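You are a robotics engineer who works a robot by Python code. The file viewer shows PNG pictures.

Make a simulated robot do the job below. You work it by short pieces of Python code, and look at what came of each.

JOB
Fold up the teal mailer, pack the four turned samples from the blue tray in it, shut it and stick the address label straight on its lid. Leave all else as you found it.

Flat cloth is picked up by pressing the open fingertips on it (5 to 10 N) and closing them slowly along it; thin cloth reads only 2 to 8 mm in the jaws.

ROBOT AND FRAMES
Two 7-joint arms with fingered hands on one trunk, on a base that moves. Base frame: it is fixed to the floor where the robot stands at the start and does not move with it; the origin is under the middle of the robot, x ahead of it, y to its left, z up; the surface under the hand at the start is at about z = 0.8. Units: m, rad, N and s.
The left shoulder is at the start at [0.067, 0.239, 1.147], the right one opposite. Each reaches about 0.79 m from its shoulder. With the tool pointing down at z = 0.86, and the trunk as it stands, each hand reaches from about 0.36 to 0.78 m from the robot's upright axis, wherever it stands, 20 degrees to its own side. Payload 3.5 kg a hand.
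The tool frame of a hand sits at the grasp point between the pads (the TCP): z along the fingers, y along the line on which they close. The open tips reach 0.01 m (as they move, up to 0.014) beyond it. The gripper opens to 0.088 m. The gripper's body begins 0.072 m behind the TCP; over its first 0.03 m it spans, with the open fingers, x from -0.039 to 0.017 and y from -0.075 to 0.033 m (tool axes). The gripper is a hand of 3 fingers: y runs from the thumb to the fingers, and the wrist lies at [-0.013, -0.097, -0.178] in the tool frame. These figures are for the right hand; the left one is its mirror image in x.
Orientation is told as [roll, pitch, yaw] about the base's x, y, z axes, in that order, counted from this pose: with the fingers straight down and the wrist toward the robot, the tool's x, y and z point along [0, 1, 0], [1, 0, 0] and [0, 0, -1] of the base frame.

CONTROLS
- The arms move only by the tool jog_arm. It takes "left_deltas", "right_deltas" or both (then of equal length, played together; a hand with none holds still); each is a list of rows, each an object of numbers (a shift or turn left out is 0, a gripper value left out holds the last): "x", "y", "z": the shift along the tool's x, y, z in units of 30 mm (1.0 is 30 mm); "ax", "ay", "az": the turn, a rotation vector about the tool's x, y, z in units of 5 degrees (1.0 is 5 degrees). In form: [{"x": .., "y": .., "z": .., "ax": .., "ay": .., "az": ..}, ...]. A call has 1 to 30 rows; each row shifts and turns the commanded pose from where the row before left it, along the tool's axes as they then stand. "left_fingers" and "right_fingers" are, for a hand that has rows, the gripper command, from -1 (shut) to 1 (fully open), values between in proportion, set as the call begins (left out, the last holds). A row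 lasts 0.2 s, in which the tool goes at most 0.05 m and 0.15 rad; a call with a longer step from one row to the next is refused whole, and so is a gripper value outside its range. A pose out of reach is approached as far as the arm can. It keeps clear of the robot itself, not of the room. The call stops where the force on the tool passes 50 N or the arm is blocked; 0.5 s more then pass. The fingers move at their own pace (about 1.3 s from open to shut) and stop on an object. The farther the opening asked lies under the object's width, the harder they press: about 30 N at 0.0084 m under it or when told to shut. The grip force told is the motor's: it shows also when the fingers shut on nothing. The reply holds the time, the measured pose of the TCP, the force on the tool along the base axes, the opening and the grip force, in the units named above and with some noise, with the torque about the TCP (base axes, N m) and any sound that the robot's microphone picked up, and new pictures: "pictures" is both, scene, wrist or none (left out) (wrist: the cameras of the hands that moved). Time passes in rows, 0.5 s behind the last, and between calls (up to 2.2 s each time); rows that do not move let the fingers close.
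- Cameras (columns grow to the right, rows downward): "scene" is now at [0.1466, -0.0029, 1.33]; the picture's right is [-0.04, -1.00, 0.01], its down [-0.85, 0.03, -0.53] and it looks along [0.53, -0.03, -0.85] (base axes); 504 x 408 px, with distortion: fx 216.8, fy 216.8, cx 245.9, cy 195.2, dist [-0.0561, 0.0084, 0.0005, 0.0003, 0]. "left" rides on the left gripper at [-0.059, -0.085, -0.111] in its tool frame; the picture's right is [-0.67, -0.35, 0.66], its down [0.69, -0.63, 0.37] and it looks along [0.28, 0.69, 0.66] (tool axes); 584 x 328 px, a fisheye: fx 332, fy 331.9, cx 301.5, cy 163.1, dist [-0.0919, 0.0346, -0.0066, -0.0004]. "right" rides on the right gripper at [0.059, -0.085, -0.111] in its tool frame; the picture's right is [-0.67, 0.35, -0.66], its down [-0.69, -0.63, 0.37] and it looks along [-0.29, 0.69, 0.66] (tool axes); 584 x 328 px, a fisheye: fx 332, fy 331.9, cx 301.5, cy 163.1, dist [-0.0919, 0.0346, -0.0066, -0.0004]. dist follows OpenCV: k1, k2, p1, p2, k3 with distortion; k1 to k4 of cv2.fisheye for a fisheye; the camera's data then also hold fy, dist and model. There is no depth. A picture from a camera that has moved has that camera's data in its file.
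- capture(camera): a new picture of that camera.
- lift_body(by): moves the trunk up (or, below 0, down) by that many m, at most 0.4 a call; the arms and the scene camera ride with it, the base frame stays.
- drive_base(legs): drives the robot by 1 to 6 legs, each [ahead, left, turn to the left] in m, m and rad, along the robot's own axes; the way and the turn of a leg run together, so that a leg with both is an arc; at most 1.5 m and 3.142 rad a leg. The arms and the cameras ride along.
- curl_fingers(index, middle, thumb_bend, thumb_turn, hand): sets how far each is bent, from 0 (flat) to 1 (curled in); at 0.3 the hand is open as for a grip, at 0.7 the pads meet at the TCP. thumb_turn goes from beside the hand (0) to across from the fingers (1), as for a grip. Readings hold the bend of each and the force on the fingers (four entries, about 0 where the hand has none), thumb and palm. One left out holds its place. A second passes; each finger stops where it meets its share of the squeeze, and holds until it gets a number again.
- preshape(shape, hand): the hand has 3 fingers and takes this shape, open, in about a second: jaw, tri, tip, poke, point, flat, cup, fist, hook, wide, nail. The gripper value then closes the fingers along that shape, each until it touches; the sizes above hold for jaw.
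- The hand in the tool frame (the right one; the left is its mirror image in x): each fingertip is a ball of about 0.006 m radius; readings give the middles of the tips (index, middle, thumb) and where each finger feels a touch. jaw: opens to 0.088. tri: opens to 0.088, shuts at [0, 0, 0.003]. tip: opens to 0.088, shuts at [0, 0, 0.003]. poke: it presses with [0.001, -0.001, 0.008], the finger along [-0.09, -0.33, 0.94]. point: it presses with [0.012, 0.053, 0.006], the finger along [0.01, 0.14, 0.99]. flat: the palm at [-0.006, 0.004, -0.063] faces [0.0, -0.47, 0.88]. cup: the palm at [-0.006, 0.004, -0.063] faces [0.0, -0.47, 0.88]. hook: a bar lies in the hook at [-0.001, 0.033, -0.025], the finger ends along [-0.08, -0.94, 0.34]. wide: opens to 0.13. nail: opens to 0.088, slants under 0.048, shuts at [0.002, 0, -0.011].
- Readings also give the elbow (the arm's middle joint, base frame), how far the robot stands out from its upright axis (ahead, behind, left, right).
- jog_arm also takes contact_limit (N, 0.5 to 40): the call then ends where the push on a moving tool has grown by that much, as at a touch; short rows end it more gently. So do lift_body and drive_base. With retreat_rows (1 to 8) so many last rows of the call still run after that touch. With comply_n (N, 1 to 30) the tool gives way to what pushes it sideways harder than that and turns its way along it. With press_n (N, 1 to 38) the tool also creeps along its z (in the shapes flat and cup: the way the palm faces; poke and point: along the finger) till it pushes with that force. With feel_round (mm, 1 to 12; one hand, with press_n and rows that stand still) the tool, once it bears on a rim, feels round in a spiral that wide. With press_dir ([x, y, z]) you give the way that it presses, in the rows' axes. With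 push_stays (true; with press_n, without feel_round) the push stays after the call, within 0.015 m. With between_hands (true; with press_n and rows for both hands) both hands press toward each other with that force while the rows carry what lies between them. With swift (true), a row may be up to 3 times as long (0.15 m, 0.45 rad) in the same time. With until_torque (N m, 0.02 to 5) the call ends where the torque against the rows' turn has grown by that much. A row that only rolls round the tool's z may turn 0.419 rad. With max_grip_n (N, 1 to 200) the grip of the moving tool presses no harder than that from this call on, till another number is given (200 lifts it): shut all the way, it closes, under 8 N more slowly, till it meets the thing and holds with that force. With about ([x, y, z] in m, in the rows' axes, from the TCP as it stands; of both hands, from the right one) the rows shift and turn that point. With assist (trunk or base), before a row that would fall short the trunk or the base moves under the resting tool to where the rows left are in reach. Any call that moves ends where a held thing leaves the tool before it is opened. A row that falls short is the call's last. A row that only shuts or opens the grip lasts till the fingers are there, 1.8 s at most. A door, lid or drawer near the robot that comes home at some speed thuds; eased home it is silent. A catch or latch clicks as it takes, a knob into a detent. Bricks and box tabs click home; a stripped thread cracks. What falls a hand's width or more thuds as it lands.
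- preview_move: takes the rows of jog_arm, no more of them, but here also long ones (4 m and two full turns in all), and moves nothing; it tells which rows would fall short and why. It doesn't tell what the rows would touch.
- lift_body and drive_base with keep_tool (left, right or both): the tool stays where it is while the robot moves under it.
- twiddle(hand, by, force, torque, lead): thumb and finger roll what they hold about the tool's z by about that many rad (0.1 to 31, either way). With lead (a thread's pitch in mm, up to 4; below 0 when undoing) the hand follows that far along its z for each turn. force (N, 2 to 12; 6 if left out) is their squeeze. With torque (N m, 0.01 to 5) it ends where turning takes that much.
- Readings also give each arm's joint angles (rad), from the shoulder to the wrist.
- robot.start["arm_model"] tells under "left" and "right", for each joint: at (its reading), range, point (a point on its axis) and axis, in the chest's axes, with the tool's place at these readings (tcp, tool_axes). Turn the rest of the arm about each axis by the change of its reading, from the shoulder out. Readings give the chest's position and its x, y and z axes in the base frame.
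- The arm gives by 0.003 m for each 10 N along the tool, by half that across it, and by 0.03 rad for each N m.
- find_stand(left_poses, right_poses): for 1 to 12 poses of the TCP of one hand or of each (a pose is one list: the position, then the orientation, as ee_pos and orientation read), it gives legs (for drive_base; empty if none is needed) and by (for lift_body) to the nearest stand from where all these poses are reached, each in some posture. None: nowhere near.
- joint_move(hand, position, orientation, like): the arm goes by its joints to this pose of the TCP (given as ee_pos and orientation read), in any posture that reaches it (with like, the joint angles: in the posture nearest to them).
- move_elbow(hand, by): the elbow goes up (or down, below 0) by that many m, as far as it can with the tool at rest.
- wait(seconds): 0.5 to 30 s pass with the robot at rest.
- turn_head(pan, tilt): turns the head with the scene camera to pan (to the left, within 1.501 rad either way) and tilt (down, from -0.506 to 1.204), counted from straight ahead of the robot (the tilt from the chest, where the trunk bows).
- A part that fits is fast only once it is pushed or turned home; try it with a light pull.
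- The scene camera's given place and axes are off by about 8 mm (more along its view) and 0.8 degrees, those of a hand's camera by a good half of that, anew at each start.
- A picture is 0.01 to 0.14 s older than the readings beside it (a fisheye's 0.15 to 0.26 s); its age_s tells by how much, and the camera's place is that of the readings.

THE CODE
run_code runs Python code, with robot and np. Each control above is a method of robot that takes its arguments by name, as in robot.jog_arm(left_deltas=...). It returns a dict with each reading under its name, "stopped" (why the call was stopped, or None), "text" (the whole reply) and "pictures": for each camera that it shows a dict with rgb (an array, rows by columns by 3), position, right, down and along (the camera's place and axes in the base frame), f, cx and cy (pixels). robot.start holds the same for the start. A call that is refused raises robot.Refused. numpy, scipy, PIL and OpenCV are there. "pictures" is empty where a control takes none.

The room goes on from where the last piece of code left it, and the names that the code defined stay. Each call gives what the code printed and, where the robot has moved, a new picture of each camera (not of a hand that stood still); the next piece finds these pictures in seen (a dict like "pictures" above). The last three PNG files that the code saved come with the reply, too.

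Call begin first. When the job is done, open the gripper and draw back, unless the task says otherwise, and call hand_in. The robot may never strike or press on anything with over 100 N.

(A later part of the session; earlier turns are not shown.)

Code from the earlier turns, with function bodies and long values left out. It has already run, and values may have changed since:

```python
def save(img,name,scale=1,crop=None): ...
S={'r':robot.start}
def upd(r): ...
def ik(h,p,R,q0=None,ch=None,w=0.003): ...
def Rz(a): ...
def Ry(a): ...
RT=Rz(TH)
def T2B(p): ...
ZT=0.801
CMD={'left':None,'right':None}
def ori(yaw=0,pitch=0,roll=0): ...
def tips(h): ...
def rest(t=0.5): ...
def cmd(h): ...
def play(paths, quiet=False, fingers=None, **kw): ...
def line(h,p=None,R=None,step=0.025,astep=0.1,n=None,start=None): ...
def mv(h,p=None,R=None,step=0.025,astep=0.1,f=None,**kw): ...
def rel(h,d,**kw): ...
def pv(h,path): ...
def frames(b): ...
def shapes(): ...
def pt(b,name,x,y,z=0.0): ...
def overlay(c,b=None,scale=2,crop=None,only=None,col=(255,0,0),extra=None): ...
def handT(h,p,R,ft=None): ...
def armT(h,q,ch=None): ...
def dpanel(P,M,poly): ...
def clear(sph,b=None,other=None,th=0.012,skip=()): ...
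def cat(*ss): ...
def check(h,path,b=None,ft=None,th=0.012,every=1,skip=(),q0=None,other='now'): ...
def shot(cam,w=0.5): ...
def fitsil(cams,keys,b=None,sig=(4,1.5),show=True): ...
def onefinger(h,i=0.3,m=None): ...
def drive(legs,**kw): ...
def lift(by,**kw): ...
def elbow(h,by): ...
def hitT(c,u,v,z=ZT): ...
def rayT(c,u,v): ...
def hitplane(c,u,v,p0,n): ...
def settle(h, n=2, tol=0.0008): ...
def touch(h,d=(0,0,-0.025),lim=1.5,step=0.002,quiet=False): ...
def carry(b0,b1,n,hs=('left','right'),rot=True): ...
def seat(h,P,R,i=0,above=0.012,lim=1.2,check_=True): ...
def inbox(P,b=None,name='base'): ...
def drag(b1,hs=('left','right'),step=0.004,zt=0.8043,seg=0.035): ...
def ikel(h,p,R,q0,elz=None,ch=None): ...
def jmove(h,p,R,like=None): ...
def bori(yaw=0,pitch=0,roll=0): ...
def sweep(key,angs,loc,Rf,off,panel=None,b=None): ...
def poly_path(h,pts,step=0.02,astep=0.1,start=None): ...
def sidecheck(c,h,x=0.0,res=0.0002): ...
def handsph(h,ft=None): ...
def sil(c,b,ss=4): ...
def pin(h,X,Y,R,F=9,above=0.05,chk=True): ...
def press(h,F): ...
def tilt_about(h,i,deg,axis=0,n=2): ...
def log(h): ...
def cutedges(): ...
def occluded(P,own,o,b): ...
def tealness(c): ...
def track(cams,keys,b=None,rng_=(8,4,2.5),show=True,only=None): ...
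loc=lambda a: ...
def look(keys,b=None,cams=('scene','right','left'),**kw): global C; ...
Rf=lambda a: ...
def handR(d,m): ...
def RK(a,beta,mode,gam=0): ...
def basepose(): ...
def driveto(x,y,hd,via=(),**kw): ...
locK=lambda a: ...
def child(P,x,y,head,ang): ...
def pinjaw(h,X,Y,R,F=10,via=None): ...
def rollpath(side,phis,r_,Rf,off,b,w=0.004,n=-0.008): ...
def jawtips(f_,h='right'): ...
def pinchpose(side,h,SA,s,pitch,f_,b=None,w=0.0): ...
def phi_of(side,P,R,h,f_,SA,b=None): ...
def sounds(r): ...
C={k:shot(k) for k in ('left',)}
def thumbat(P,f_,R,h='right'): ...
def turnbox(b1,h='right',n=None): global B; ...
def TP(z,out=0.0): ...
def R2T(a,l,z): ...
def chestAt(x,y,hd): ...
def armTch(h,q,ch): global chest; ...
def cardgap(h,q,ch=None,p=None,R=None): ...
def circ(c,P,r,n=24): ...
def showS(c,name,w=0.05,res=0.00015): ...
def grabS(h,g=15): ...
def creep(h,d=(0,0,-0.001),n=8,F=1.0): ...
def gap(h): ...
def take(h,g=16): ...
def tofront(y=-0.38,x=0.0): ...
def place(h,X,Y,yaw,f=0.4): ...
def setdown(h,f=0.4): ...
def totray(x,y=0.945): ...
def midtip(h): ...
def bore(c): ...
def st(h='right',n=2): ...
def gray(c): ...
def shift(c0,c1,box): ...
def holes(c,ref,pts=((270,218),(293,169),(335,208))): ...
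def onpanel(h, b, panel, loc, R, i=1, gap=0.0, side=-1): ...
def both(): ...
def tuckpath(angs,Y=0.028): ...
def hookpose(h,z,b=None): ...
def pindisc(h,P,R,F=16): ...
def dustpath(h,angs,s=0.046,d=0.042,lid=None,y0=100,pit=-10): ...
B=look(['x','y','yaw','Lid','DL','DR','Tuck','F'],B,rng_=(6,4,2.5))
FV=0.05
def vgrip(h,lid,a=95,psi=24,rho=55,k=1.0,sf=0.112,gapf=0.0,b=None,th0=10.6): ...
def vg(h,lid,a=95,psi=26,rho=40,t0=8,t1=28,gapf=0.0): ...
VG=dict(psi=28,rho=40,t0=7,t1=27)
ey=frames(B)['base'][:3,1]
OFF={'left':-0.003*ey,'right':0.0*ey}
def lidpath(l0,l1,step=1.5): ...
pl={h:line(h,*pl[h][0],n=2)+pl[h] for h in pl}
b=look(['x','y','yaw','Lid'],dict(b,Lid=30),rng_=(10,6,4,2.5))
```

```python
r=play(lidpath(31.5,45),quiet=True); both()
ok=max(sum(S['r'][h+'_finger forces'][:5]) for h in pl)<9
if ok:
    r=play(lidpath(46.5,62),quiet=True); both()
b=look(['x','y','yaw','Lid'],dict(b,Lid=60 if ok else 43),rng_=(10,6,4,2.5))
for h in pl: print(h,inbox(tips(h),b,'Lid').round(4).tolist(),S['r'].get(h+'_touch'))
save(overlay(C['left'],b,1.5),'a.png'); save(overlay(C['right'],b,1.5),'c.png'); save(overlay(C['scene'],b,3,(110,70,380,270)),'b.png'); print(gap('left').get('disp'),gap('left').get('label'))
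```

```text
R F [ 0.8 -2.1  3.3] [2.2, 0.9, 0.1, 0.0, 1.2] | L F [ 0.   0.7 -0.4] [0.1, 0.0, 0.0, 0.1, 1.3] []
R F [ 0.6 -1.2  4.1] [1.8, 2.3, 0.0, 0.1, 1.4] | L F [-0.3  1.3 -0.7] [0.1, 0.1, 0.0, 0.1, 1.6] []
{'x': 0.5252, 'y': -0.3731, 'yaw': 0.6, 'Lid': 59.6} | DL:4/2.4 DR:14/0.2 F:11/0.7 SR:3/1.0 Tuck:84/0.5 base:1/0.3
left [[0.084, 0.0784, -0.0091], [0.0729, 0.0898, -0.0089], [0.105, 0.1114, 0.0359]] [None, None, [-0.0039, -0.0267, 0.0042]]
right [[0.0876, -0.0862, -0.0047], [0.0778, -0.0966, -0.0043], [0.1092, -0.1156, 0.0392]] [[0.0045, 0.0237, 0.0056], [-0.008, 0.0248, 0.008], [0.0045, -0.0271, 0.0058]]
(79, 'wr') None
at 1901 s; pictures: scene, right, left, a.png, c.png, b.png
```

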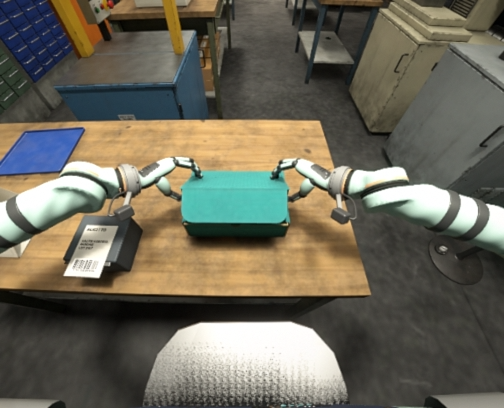

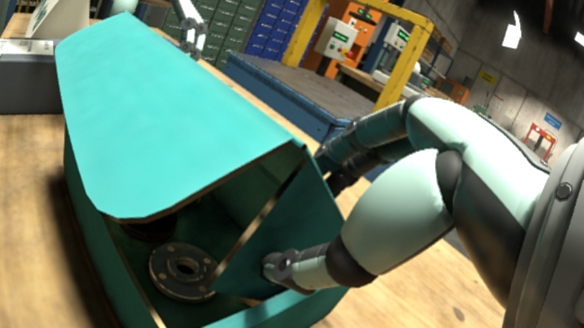

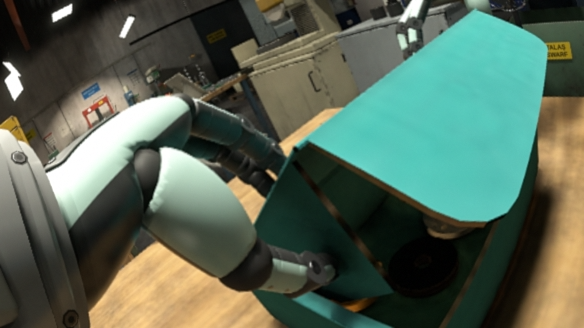

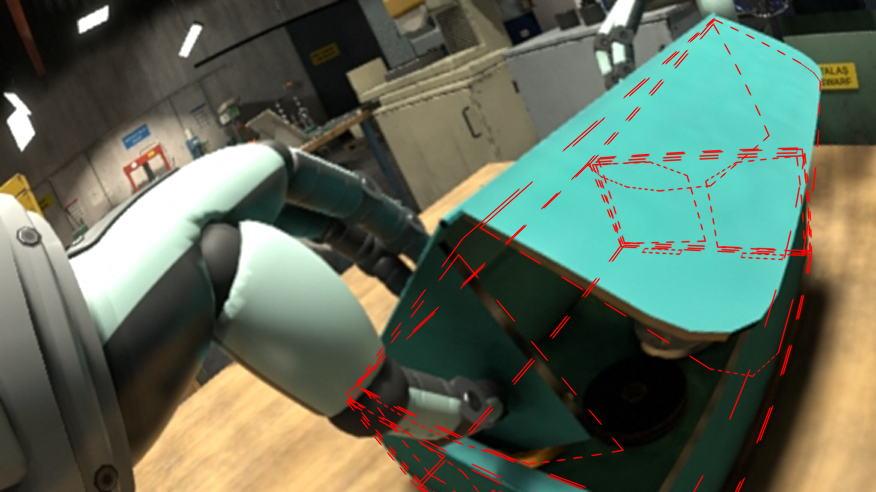

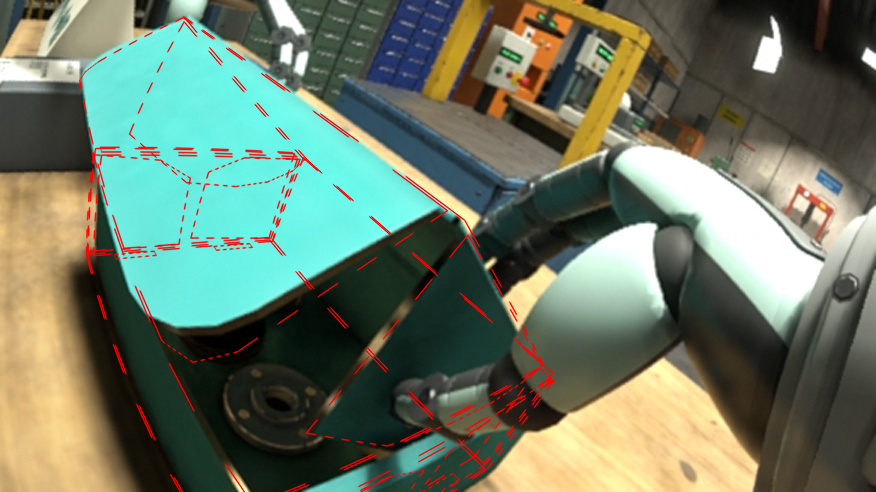

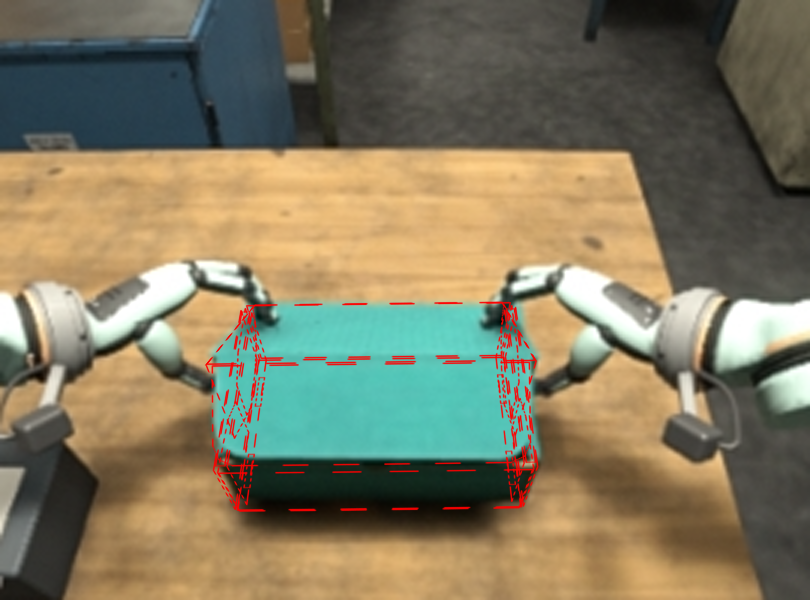

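```python
play({h:line(h,cmd(h)[0]+(0.011 if h=='left' else -0.011)*ey,step=0.003) for h in ('left','right')},quiet=True); rest(); both()
nL=-frames(b)['Lid'][:3,2]
play({h:line(h,cmd(h)[0]+0.012*nL+(0.004 if h=='left' else -0.004)*ey,step=0.002) for h in ('left','right')},quiet=True); rest(); both()
play({h:line(h,cmd(h)[0]+0.012*nL+(0.045 if h=='left' else -0.045)*ey,step=0.008) for h in ('left','right')},quiet=True); rest(); both()
b=look(['x','y','yaw','Lid','Tuck'],dict(b,x=0.529,y=-0.376,yaw=-1,Lid=55,DL=90,DR=90,Tuck=66),rng_=(14,10,6,4,2.5))
save(overlay(C['left'],b,1.5),'a.png'); save(overlay(C['right'],b,1.5),'c.png'); save(overlay(C['scene'],b,3,(110,70,380,270)),'b.png')
```

```text
R F [ 0.2 -0.1  1.2] [0.6, 0.3, 0.1, 0.0, 0.0] | L F [0.3 0.1 0.3] [0.3, 0.1, 0.1, 0.0, 0.0] []
R F [ 0.4 -0.6  0.5] [0.2, 0.0, 0.1, 0.0, 0.1] | L F [-0.3  0.7 -0.5] [0.1, 0.0, 0.1, 0.0, 0.1] []
R F [ 0.1  0.3 -0.7] [0.0, 0.0, 0.0, 0.1, 0.0] | L F [ 0.7 -0.6  0.1] [0.0, 0.1, 0.1, 0.0, 0.0] []
{'x': 0.5303, 'y': -0.3755, 'yaw': -0.9, 'Lid': 51.3, 'Tuck': 59.1} | DL:16/1.3 DR:16/0.6 F:60/0.3 FL:6/0.4 FR:6/0.3 IL:8/0.1 IR:13/0.1 KL:4/0.6 KR:8/0.4 SL:7/0.6 SR:10/0.4 Tuck:107/0.4 base:16/0.1
at 1908 s; pictures: scene, right, left, a.png, c.png, b.png
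```

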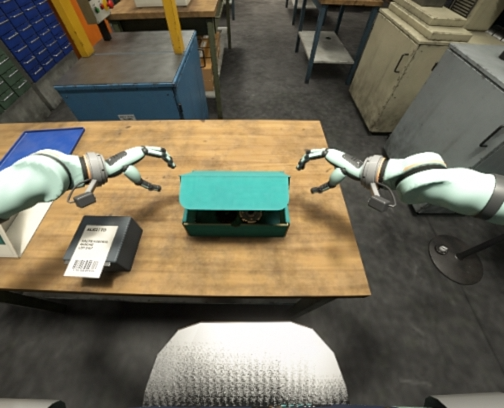

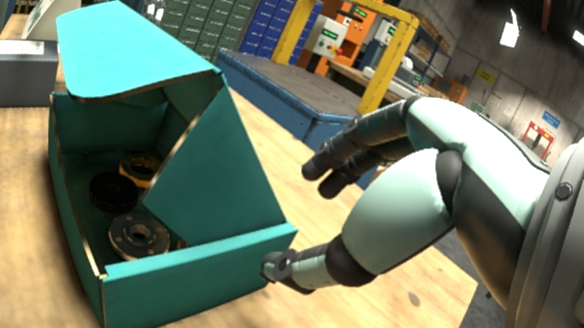

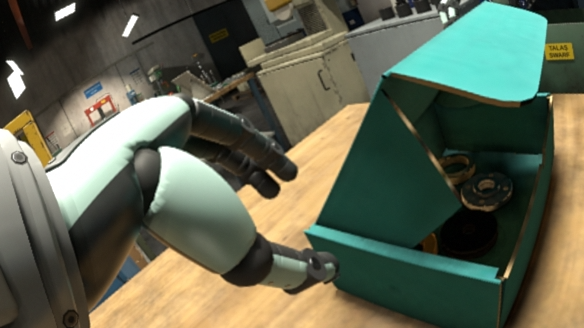

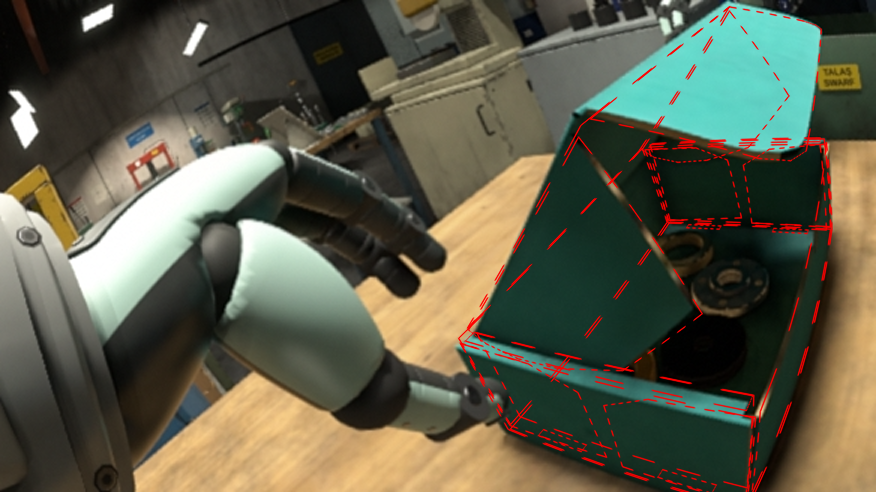

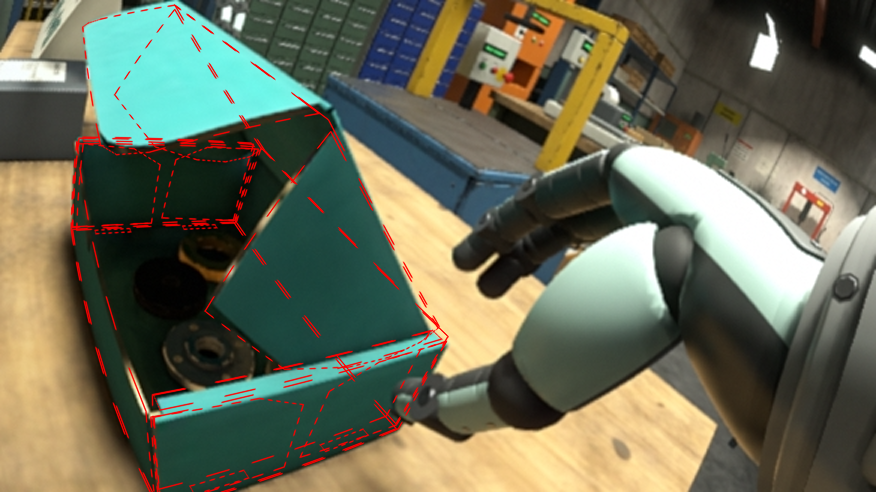

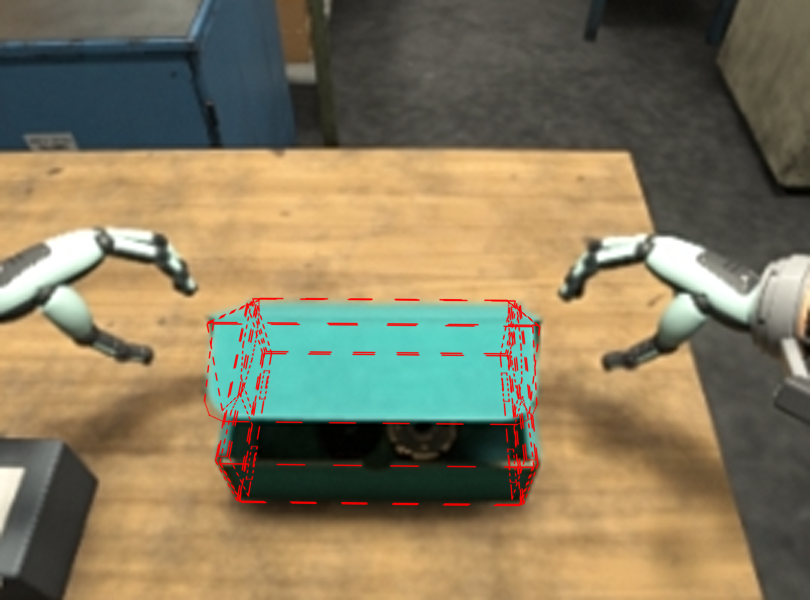

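```python
b=track(list(C.values()),['x','y','yaw','K','Lid','Tuck','F'],dict(b,K=89,Lid=46,Tuck=63),rng_=(8,6,4,2.5))
b=track(list(C.values()),['x','y','yaw','K','Lid','Tuck','F'],b,rng_=(6,4,2.5))
save(overlay(C['left'],b,3,(290,0,584,328)),'a.png'); save(overlay(C['right'],b,3,(20,0,320,328)),'c.png')
```

```text
{'x': 0.5307, 'y': -0.3756, 'yaw': -1.0, 'K': 86.2, 'Lid': 51.2, 'Tuck': 58.8, 'F': 88.9} | DL:16/1.1 DR:16/0.6 F:59/0.2 FL:6/0.6 FR:7/0.3 IL:10/0.1 IR:14/0.1 KL:4/0.6 KR:9/0.4 SL:7/0.2 SR:7/0.1 Tuck:107/0.4 base:17/0.1
{'x': 0.5307, 'y': -0.3756, 'yaw': -0.9, 'K': 86.2, 'Lid': 51.2, 'Tuck': 58.8, 'F': 88.9} | DL:16/1.2 DR:16/0.6 F:59/0.2 FL:6/0.5 FR:7/0.3 IL:9/0.1 IR:14/0.1 KL:4/0.7 KR:9/0.4 SL:7/0.2 SR:7/0.1 Tuck:107/0.4 base:17/0.1
at 1908 s; pictures: a.png, c.png
```

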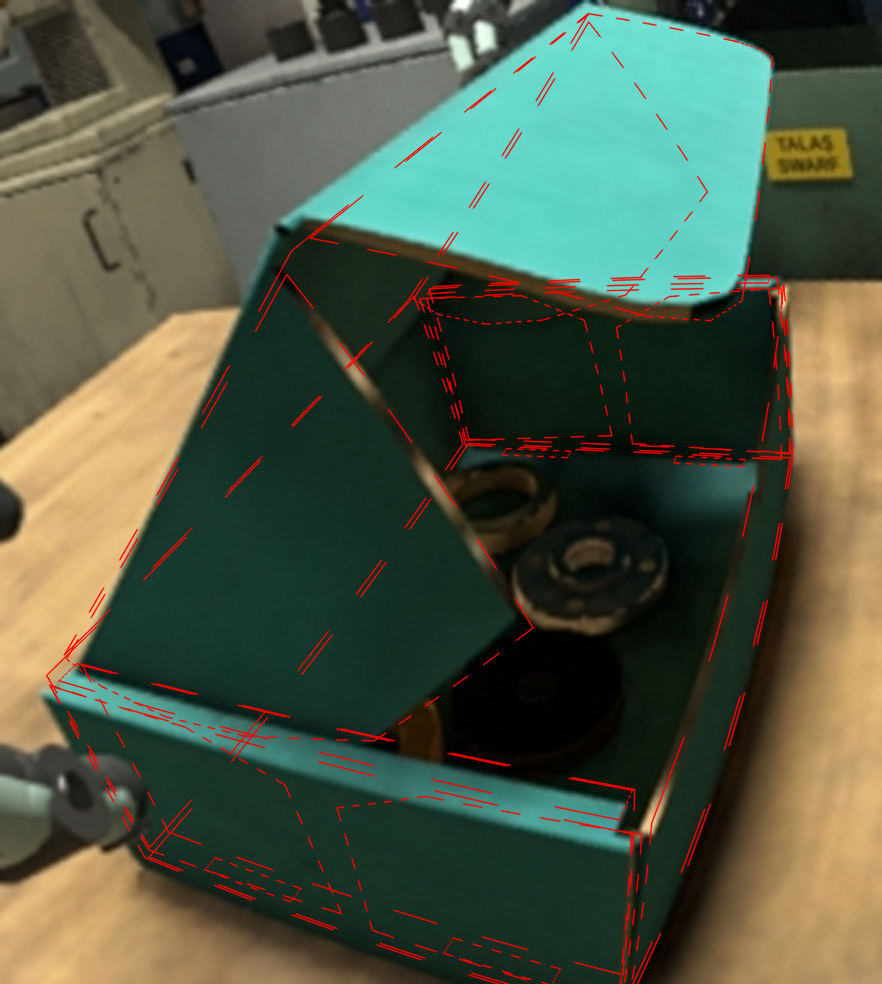

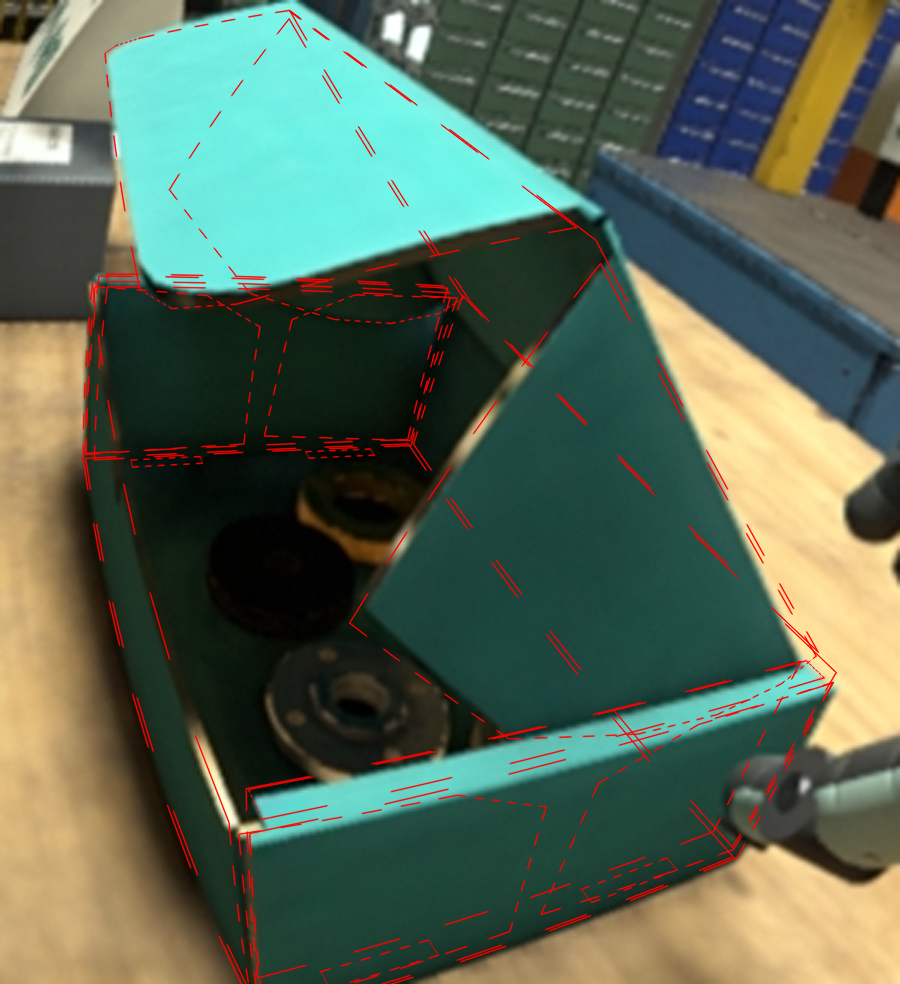

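```python
def hitY(c,u,v,Y,bb=None):
    bb=bb or b; o,d=rayT(c,u,v); M=frames(bb)['base']; ol=(o-M[:3,3])@M[:3,:3]; dl=d@M[:3,:3]; t=(Y-ol[1])/dl[1]; return (ol+t*dl)[[0,2]]
try:
    for c,x0,sg,P in ((C['left'],290,1,dict(root=(303,224,.105),side=(620,308,.105),tip=(722,305,.09),hinge=(76,660,.11),lidtop=(278,234,.11),front=(645,835,.1165),wallB=(45,692,.1204),wallF=(628,848,.1204))),
                      (C['right'],20,-1,dict(root=(582,215,.105),side=(255,294,.105),tip=(150,283,.09),hinge=(808,662,.11),lidtop=(612,222,.11),front=(236,828,.1165),wallB=(834,690,.1204),wallF=(256,842,.1204)))):
        o={k:hitY(c,x0+(u+0.5)/3-0.5,(v+0.5)/3-0.5,sg*Y) for k,(u,v,Y) in P.items()}
        print({k:v.round(4).tolist() for k,v in o.items()})
        l=o['lidtop']-o['hinge']; t=o['side']-o['root']; al=np.degrees(np.arctan2(l[1],-l[0])); at_=np.degrees(np.arctan2(t[1],-t[0])); print('phi',al,'L',np.linalg.norm(l),'tuck',al-at_)
except Exception as e: print(e)
```

```text
{'root': [-0.0298, 0.1796], 'side': [-0.0772, 0.1637], 'tip': [-0.0899, 0.1573], 'hinge': [0.077, 0.0744], 'lidtop': [-0.0284, 0.1802], 'front': [-0.0792, 0.0692], 'wallB': [0.0814, 0.0708], 'wallF': [-0.0771, 0.0697]}
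phi 45.10077113822025 L 0.14931419189231118 tuck 63.704239985337956
{'root': [-0.0297, 0.1794], 'side': [-0.0783, 0.1639], 'tip': [-0.0914, 0.1589], 'hinge': [0.0797, 0.0721], 'lidtop': [-0.0277, 0.1804], 'front': [-0.0787, 0.0711], 'wallB': [0.0806, 0.0707], 'wallF': [-0.0761, 0.0712]}
phi 45.262200905206846 L 0.152557790853522 tuck 62.87932943480584
at 1908 s; pictures: none, as the robot has not moved
```

```python
B=dict(b,K=89.0,Lid=45.8,Tuck=63.5,F=89.0,DL=90,DR=90)
FT=0.15
def tgrip(phi,a,st_=0.036,Y=-0.005,yaw=12,gap_=0.0,b=None):
    bb=dict(b or B,Tuck=float(a)); bb['Lid']=180-bb['K']-phi
    ft=jawtips(FT,'right'); ML=frames(bb)['Lid']; Pt=pt(bb,'Tuck',st_,Y,-(0.0078+gap_))
    from scipy.optimize import brentq
    def Rf(pit): return Rz(np.radians(bb['yaw']))@Ry(np.radians(pit))@ori(yaw,0,0)
    def g(pit):
        R=Rf(pit); p=Pt-R@ft[2]; return inbox(p+ft[:2]@R.T,bb,'Lid')[:,2].max()+0.0075+gap_
    pit=brentq(g,-50,35); R=Rf(pit); return Pt-R@ft[2],R,bb,pit
RB=bori(-90,0,0); RB=Rz(np.radians(B['yaw']))@Ry(np.radians(8))@ori(-90,0,0)
ftL=jawtips(1.0,'left')
def backstop(b,gap_):
    p=pt(b,'base',0.12,0.015); p[2]=ZT+0.040; ex=frames(b)['base'][:3,0]
    for k in range(8):
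        P,r,t=handT('left',p,RB,ftL); d=dpanel(P,frames(b)['K'],shapes()['K'])-r; p=p-ex*(d.min()-gap_)
    return p,t[d.argmin()]
pB,t=backstop(B,0.002); print(pB,t,inbox(pB+ftL@RB.T).round(4))
plL=poly_path('left',[(np.array([0.60,-0.17,0.98]),ori(-60,0,-15)),(pB+[0.035,0.10,0.09],RB),(pB+[0.025,0,0.06],RB),(pB+[0.012,0,0],RB)])
qL=check('left',plL,B,ft=ftL,every=2,th=0.025); print(pv('left',plL[::2]))
othL=cat(handT('left',pB,RB,ftL),armT('left',qL))
q=None
for phi,a in ((45,63),(37,63),(29,63),(29,85),(29,107),(23,107),(17,107)):
    p,R,bb,pit=tgrip(phi,a); ft=jawtips(FT,'right'); q,e=ik('right',T2B(p),RT@R,q); tp=p+ft@R.T
    P,r_,t=cat(handT('right',p,R,ft),armT('right',q)); t=np.array(t); m=np.linalg.norm(P[:,None]-tp[None],axis=2).min(1)>0.012
    print(phi,a,round(pit),round(e*1000),q.round(2),inbox(tp[:2],bb,'Lid')[:,0].round(3),inbox(tp[2],bb).round(3),{k:(v[0],str(v[1])) for k,v in clear((P[m],r_[m],t[m]),bb,othL,0.012).items()})
```

```text
[ 0.6256 -0.3621  0.841 ] index2 [[ 0.0885 -0.0341  0.0362]
 [ 0.1037 -0.0341  0.0341]
 [ 0.0941  0.0644  0.0372]]
left ikerr 0.0 q [ 1.31  0.45 -0.91  0.91  2.2  -1.55 -0.56] {'K': (14, 'index2', 23), 'Lid': (16, 'index1', 23)}
every row is in reach
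45 63 8 0 [ 2.    0.71 -1.54  2.02  1.72 -1.5   2.09] [0.128 0.126] [-0.066 -0.005  0.178] {}
37 63 0 0 [ 2.    0.66 -1.6   2.15  1.54 -1.58  2.32] [0.128 0.126] [-0.079 -0.005  0.157] {}
29 63 -8 0 [ 2.    0.59 -1.68  2.23  1.41 -1.72  2.57] [0.128 0.126] [-0.089 -0.005  0.135] {}
29 85 -17 0 [ 2.01  0.51 -1.76  2.26  1.31 -1.88  2.75] [0.122 0.12 ] [-0.082 -0.005  0.122] {'Lid': (12, 'index2')}
29 107 -20 0 [ 1.99  0.49 -1.8   2.24  1.25 -1.91  2.78] [0.11  0.109] [-0.071 -0.005  0.114] {'Lid': (11, 'index2'), 'Tuck': (10, 'thumb2')}
23 107 -26 0 [ 1.97  0.41 -1.87  2.25  1.24 -2.08  2.96] [0.11  0.109] [-0.074 -0.005  0.098] {'Lid': (11, 'index2'), 'Tuck': (10, 'thumb2')}
17 107 -32 0 [ 1.69  0.4  -1.77  2.24  1.19 -2.46  2.98] [0.11  0.109] [-0.076 -0.005  0.082] {'Lid': (11, 'index2'), 'Tuck': (10, 'thumb2')}
at 1908 s; pictures: scene
```

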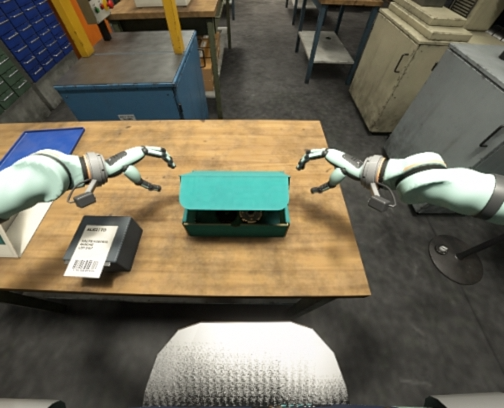

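```python
TG=dict(Y=-0.02,yaw=28)
RB=Rz(np.radians(B['yaw']+2.5))@Ry(np.radians(8))@ori(-90,0,0)
pB,t=backstop(B,0.002); print(pB,t,inbox(pB+ftL@RB.T).round(4))
plL=poly_path('left',[(np.array([0.60,-0.17,0.98]),ori(-60,0,-15)),(pB+[0.035,0.10,0.09],RB),(pB+[0.025,0,0.06],RB),(pB+[0.012,0,0],RB)])
qL=check('left',plL,B,ft=ftL,every=2,th=0.025); othL=cat(handT('left',pB,RB,ftL),armT('left',qL))
p,R,bb,pit=tgrip(45,63,gap_=0.006,**TG)
plR=poly_path('right',[(cmd('right')[0]+[-0.02,-0.02,0.05],ori(32,-10,20)),(p+[-0.01,-0.06,0.05],R),(p+[-0.005,0,0.03],R),(p,R)])
q=check('right',plR,B,ft=jawtips(FT,'right'),every=1,th=0.02,other=othL)
seq=[tgrip(phi,a,**TG) for phi,a in ((45,63),(37,63),(29,63),(29,85),(29,107),(23,107),(18,107))]
q=check('right',[s[:2] for s in seq],None,ft=jawtips(FT,'right'),th=0.02,q0=q,other=othL); print([round(s[3]) for s in seq])
t=pv('right',plR[::2]+plR[-1:]+[s[:2] for s in seq]); print(t)
if 'every row' in t:
    play({'left':plL+plL[-1:]},fingers={'left':1.0},quiet=True); mv('left',pB,RB,step=0.003,quiet=True)
    play({'right':plR+plR[-1:]},fingers={'right':FT},quiet=True); both()
    C={k:shot(k) for k in ('right','left')}; save(overlay(C['left'],B,1.5),'a.png'); save(overlay(C['right'],B,1.5),'c.png')
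    print(inbox(tips('left')).round(4),inbox(tips('right'),B,'Lid').round(4))
```

```text
[ 0.6234 -0.3621  0.841 ] index2 [[ 0.0885 -0.0343  0.0362]
 [ 0.1036 -0.0337  0.0341]
 [ 0.0898  0.0643  0.0372]]
left ikerr 0.0 q [ 1.29  0.48 -0.92  0.97  2.16 -1.51 -0.51] {'K': (14, 'index2', 22), 'Lid': (15, 'index1', 22)}
right ikerr 0.0001 q [ 1.77  0.77 -1.32  2.19  1.49 -1.63  1.91] {'Lid': (6, 'index2', 15), 'Tuck': (7, 'thumb2', 15)}
right ikerr 0.0 q [ 1.5   0.49 -1.73  2.32  0.75 -2.36  2.46] {}
[2, -6, -14, -26, -30, -36, -41]
every row is in reach
R F [0.7 0.1 0.4] [0.0, 0.0, 0.0, 0.1, 0.0] | L F [-0.1  0.1 -0.5] [0.0, 0.1, 0.0, 0.0, 0.0] []
[[ 0.0913 -0.0319  0.0384]
 [ 0.1061 -0.0321  0.0352]
 [ 0.0916  0.0669  0.0382]] [[ 0.1454  0.0147 -0.0145]
 [ 0.14    0.0013 -0.0188]
 [ 0.1804 -0.0209  0.0262]]
at 1921 s; pictures: scene, right, left, a.png, c.png
```

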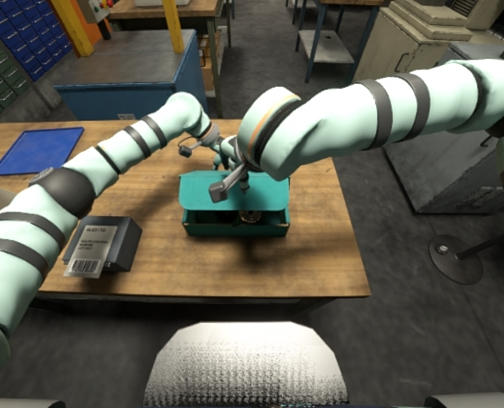

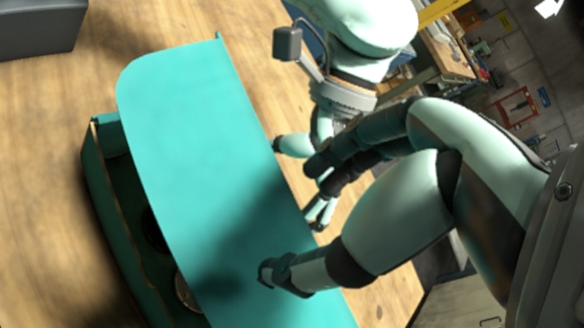

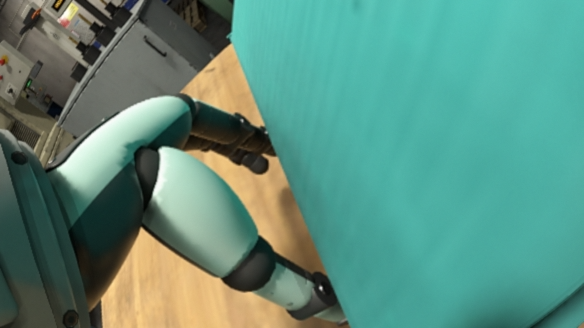

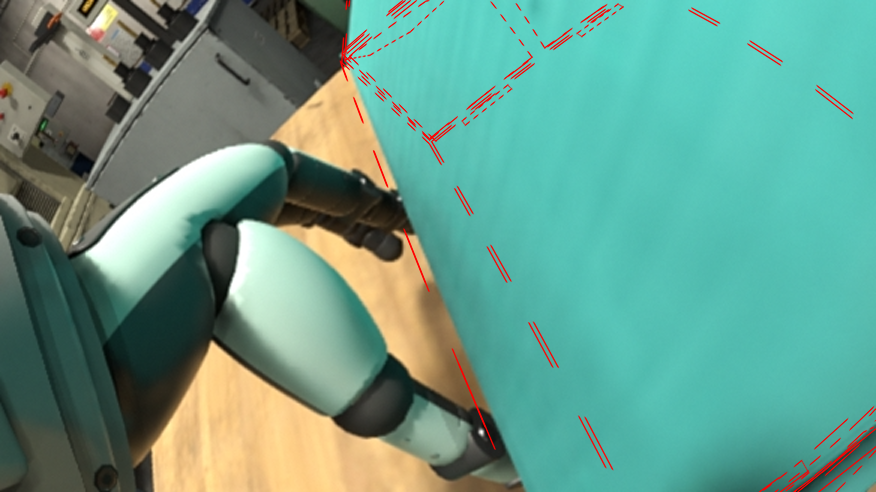

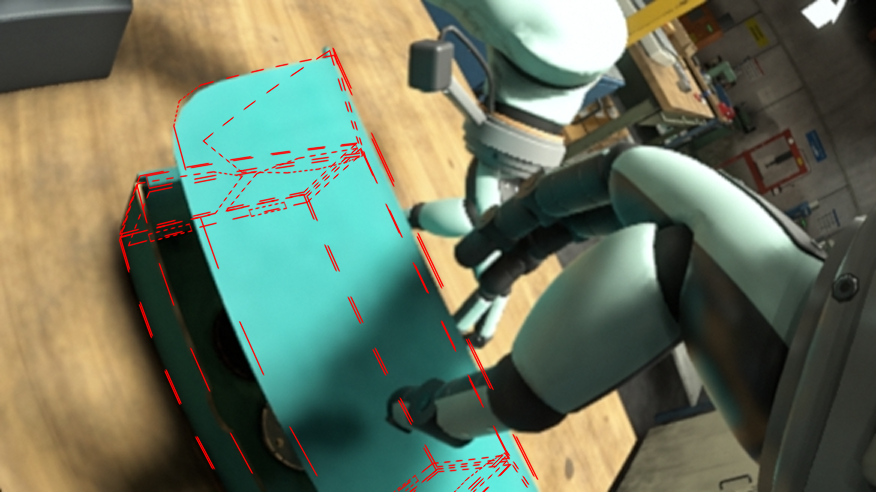

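```python
ex=frames(B)['base'][:3,0]
rel('left',-0.004*ex,step=0.002,quiet=True)
pa=[tgrip(phi,63,**TG)[:2] for phi in np.arange(45,29.5,-1.0)]
play({'right':line('right',*pa[0],step=0.003,astep=0.04)+pa+pa[-1:]},quiet=True); both()
b=look(['x','y','yaw','Lid','Tuck'],dict(B,Lid=61),rng_=(8,6,4,2.5))
save(overlay(C['left'],b,1.5),'a.png'); save(overlay(C['right'],b,1.5),'c.png')
print(inbox(tips('right'),b,'Lid').round(4),inbox(tips('right')[2],b,'Tuck').round(4),S['r'].get('right_touch'))
```

```text
R F [0.3 0.2 1. ] [0.9, 0.1, 0.0, 0.0, 0.1] | L F [-0.2  0.3 -0.6] [0.0, 0.0, 0.1, 0.0, 0.0] []
{'x': 0.529, 'y': -0.3771, 'yaw': -0.5, 'Lid': 60.7, 'Tuck': 65.5} | DL:1/0.0 F:17/0.1 SL:2/0.1 Tuck:33/0.2
[[ 0.1354  0.015  -0.0086]
 [ 0.133   0.0014 -0.01  ]
 [ 0.1714 -0.0149  0.0251]] [ 0.0296 -0.0149 -0.0064] [[0.006, 0.0272, 0.0067], None, None]
at 1930 s; pictures: scene, right, left, a.png, c.png
```

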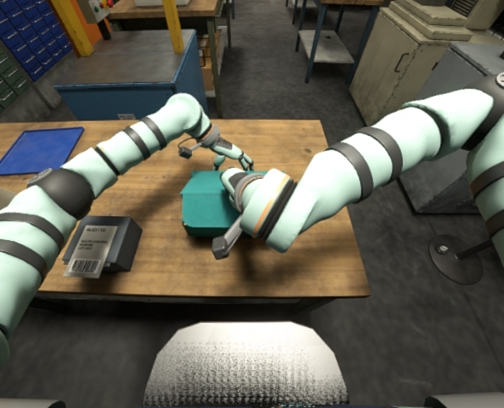

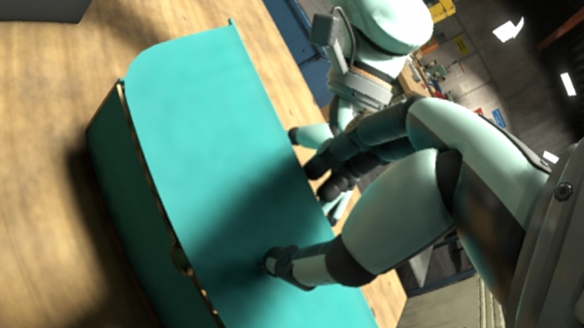

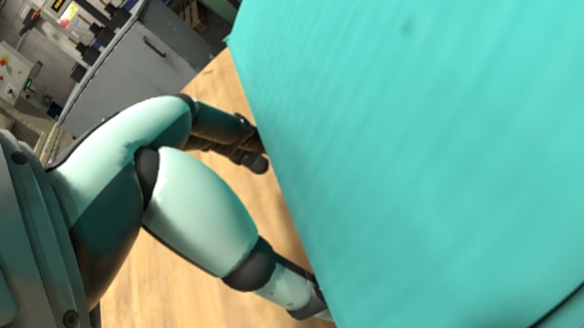

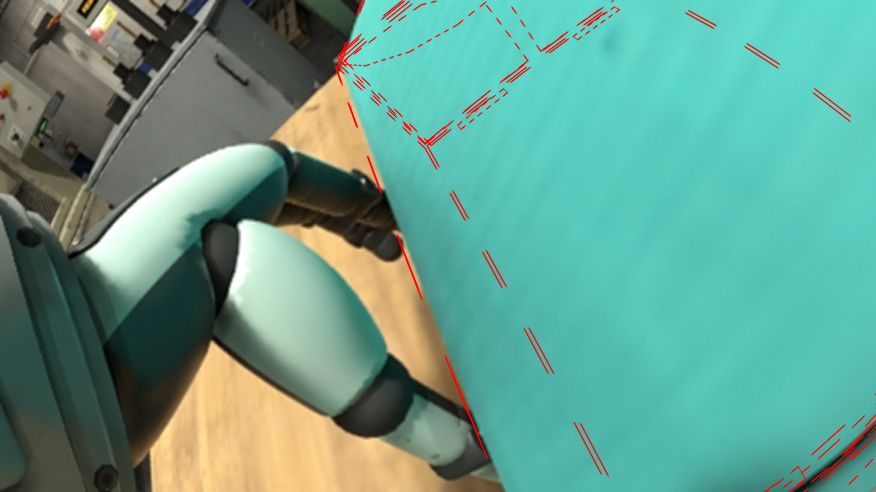

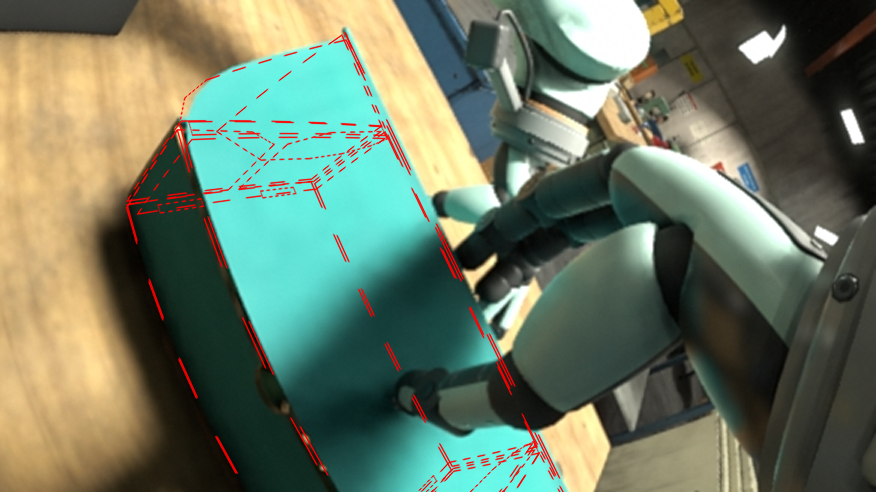

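```python
TG=dict(Y=-0.02,yaw=28,st_=0.038)
pa=[tgrip(30,a,**TG)[:2] for a in np.arange(63,88,2.0)]
play({'right':line('right',*pa[0],n=2)+pa+pa[-1:]},quiet=True); both()
pa=[tgrip(30,a,**TG)[:2] for a in np.arange(89,110,2.0)]
play({'right':pa+pa[-1:]},quiet=True); both()
b=look(['x','y','yaw','Lid','Tuck'],dict(B,Lid=61,Tuck=103),rng_=(10,6,4,2.5))
save(overlay(C['left'],b,1.5),'a.png'); save(overlay(C['right'],b,2,(0,0,400,328)),'c.png')
print(inbox(tips('right'),b,'Lid').round(4),inbox(tips('right')[2],b,'Tuck').round(4),S['r'].get('right_touch'),inbox(pt(b,'Tuck',0.064,0),b).round(4))
```

```text
R F [-2.1 -0.4  0.3] [0.0, 0.0, 0.0, 0.1, 1.8] | L F [-0.1 -0.5  0.4] [0.0, 0.0, 0.0, 0.1, 0.1] []
R F [-3.4  0.1  1.1] [0.1, 0.0, 0.0, 0.1, 4.2] | L F [ 1.5  0.5 -0.2] [1.0, 0.1, 0.0, 0.0, 0.2] []
{'x': 0.5324, 'y': -0.3772, 'yaw': -0.2, 'Lid': 62.8, 'Tuck': 101.5} | DL:1/0.2 F:24/0.1 SL:8/0.3 Tuck:38/0.3 base:1/0.2
[[ 0.1265  0.0158 -0.0106]
 [ 0.1232  0.0034 -0.0167]
 [ 0.1532 -0.0171  0.0369]] [ 0.0345 -0.0171 -0.0068] [None, None, [-0.0017, -0.0318, 0.0081]] [-0.0749 -0.      0.0844]
at 1939 s; pictures: scene, right, a.png, c.png
```

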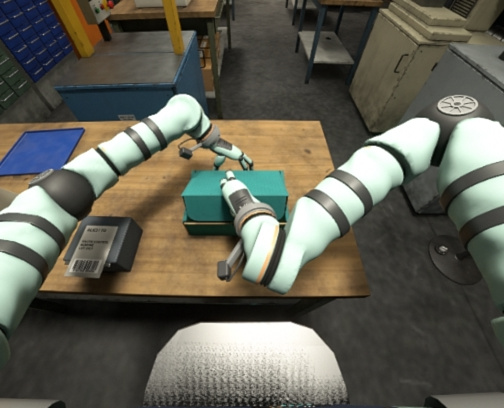

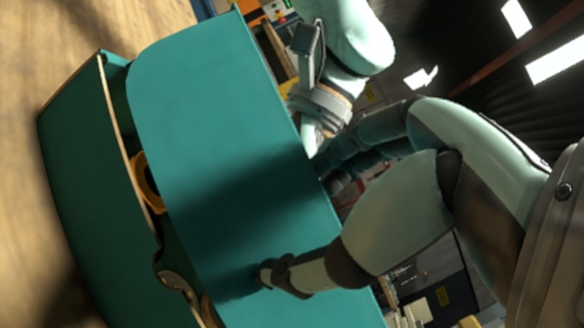

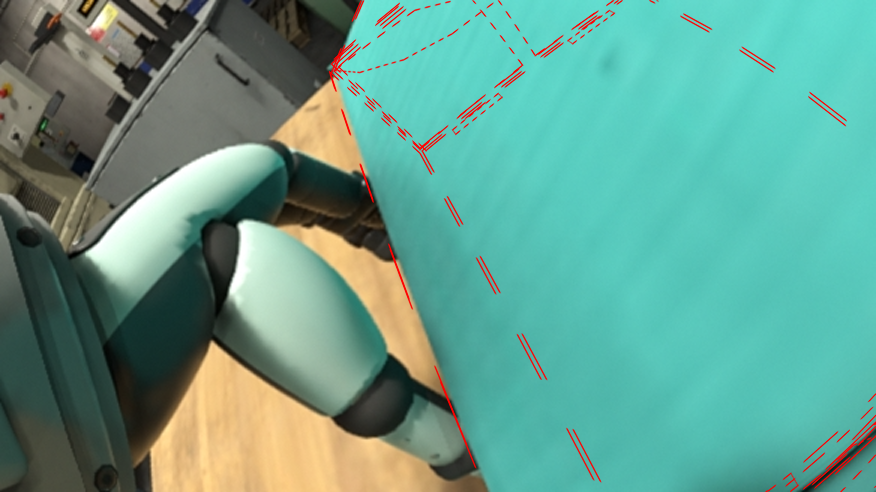

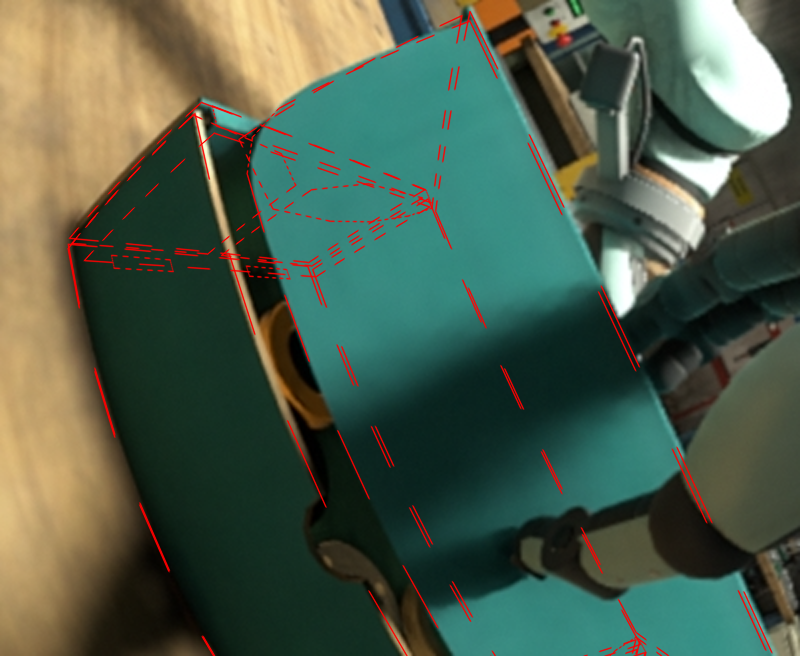

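```python
B=dict(B,x=b['x'],y=b['y'],yaw=-0.5)
p,R=tgrip(29,113,**TG)[:2]; print((p-cmd('right')[0]).round(4))
play({'right':line('right',p,R,step=0.0015,astep=0.02)+[(p,R)]},quiet=True); both()
b=look(['x','y','yaw','Lid','Tuck'],dict(B,Lid=63,Tuck=108),cams=('scene','right'),rng_=(8,6,4,2.5)); tip=inbox(pt(b,'Tuck',0.064,0),b); print(tip.round(4))
save(overlay(C['right'],b,2,(0,0,400,328)),'a.png')
if tip[0]>-0.0725:
    for seg in (np.arange(28,23.5,-0.75),np.arange(23.5,18.5,-0.75)):
        pa=[tgrip(phi,113,**TG)[:2] for phi in seg]; play({'right':pa+pa[-1:]},quiet=True); both()
        if sum(S['r']['right_finger forces'][:2])>7: break
    b=look(['x','y','yaw','Lid','Tuck'],dict(b,Lid=91-seg[-1]),cams=('scene','right'),rng_=(8,6,4,2.5)); print(inbox(pt(b,'Tuck',0.064,0),b).round(4))
    save(overlay(C['right'],b,2,(0,0,400,328)),'c.png')
```

```text
[ 0.0035 -0.002  -0.0035]
R F [-3.3 -0.3  2.3] [0.0, 0.0, 0.0, 0.1, 4.0] | L F [ 0.9 -0.5  0.1] [1.3, 0.1, 0.0, 0.0, 0.1] []
{'x': 0.5312, 'y': -0.3776, 'yaw': -0.2, 'Lid': 62.5, 'Tuck': 105.4} | DL:5/0.5 F:25/0.3 SL:8/0.3 Tuck:39/0.3
[-0.0707  0.      0.084 ]
R F [-2.7 -0.1  1.8] [0.2, 0.0, 0.0, 0.0, 2.8] | L F [ 2.6 -0.4  0.9] [1.9, 0.0, 0.0, 0.1, 0.4] []
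R F [-3.1 -0.8  2.8] [0.9, 0.0, 0.0, 0.0, 3.0] | L F [ 3.3 -0.  -0.5] [2.8, 0.0, 0.0, 0.0, 0.9] []
{'x': 0.5309, 'y': -0.3784, 'yaw': -0.6, 'Lid': 64.1, 'Tuck': 106.3} | DL:5/0.3 DR:9/0.4 F:26/1.9 SL:8/0.5 Tuck:28/0.4
[-0.07   -0.      0.0794]
at 1949 s; pictures: scene, right, left, a.png, c.png
```

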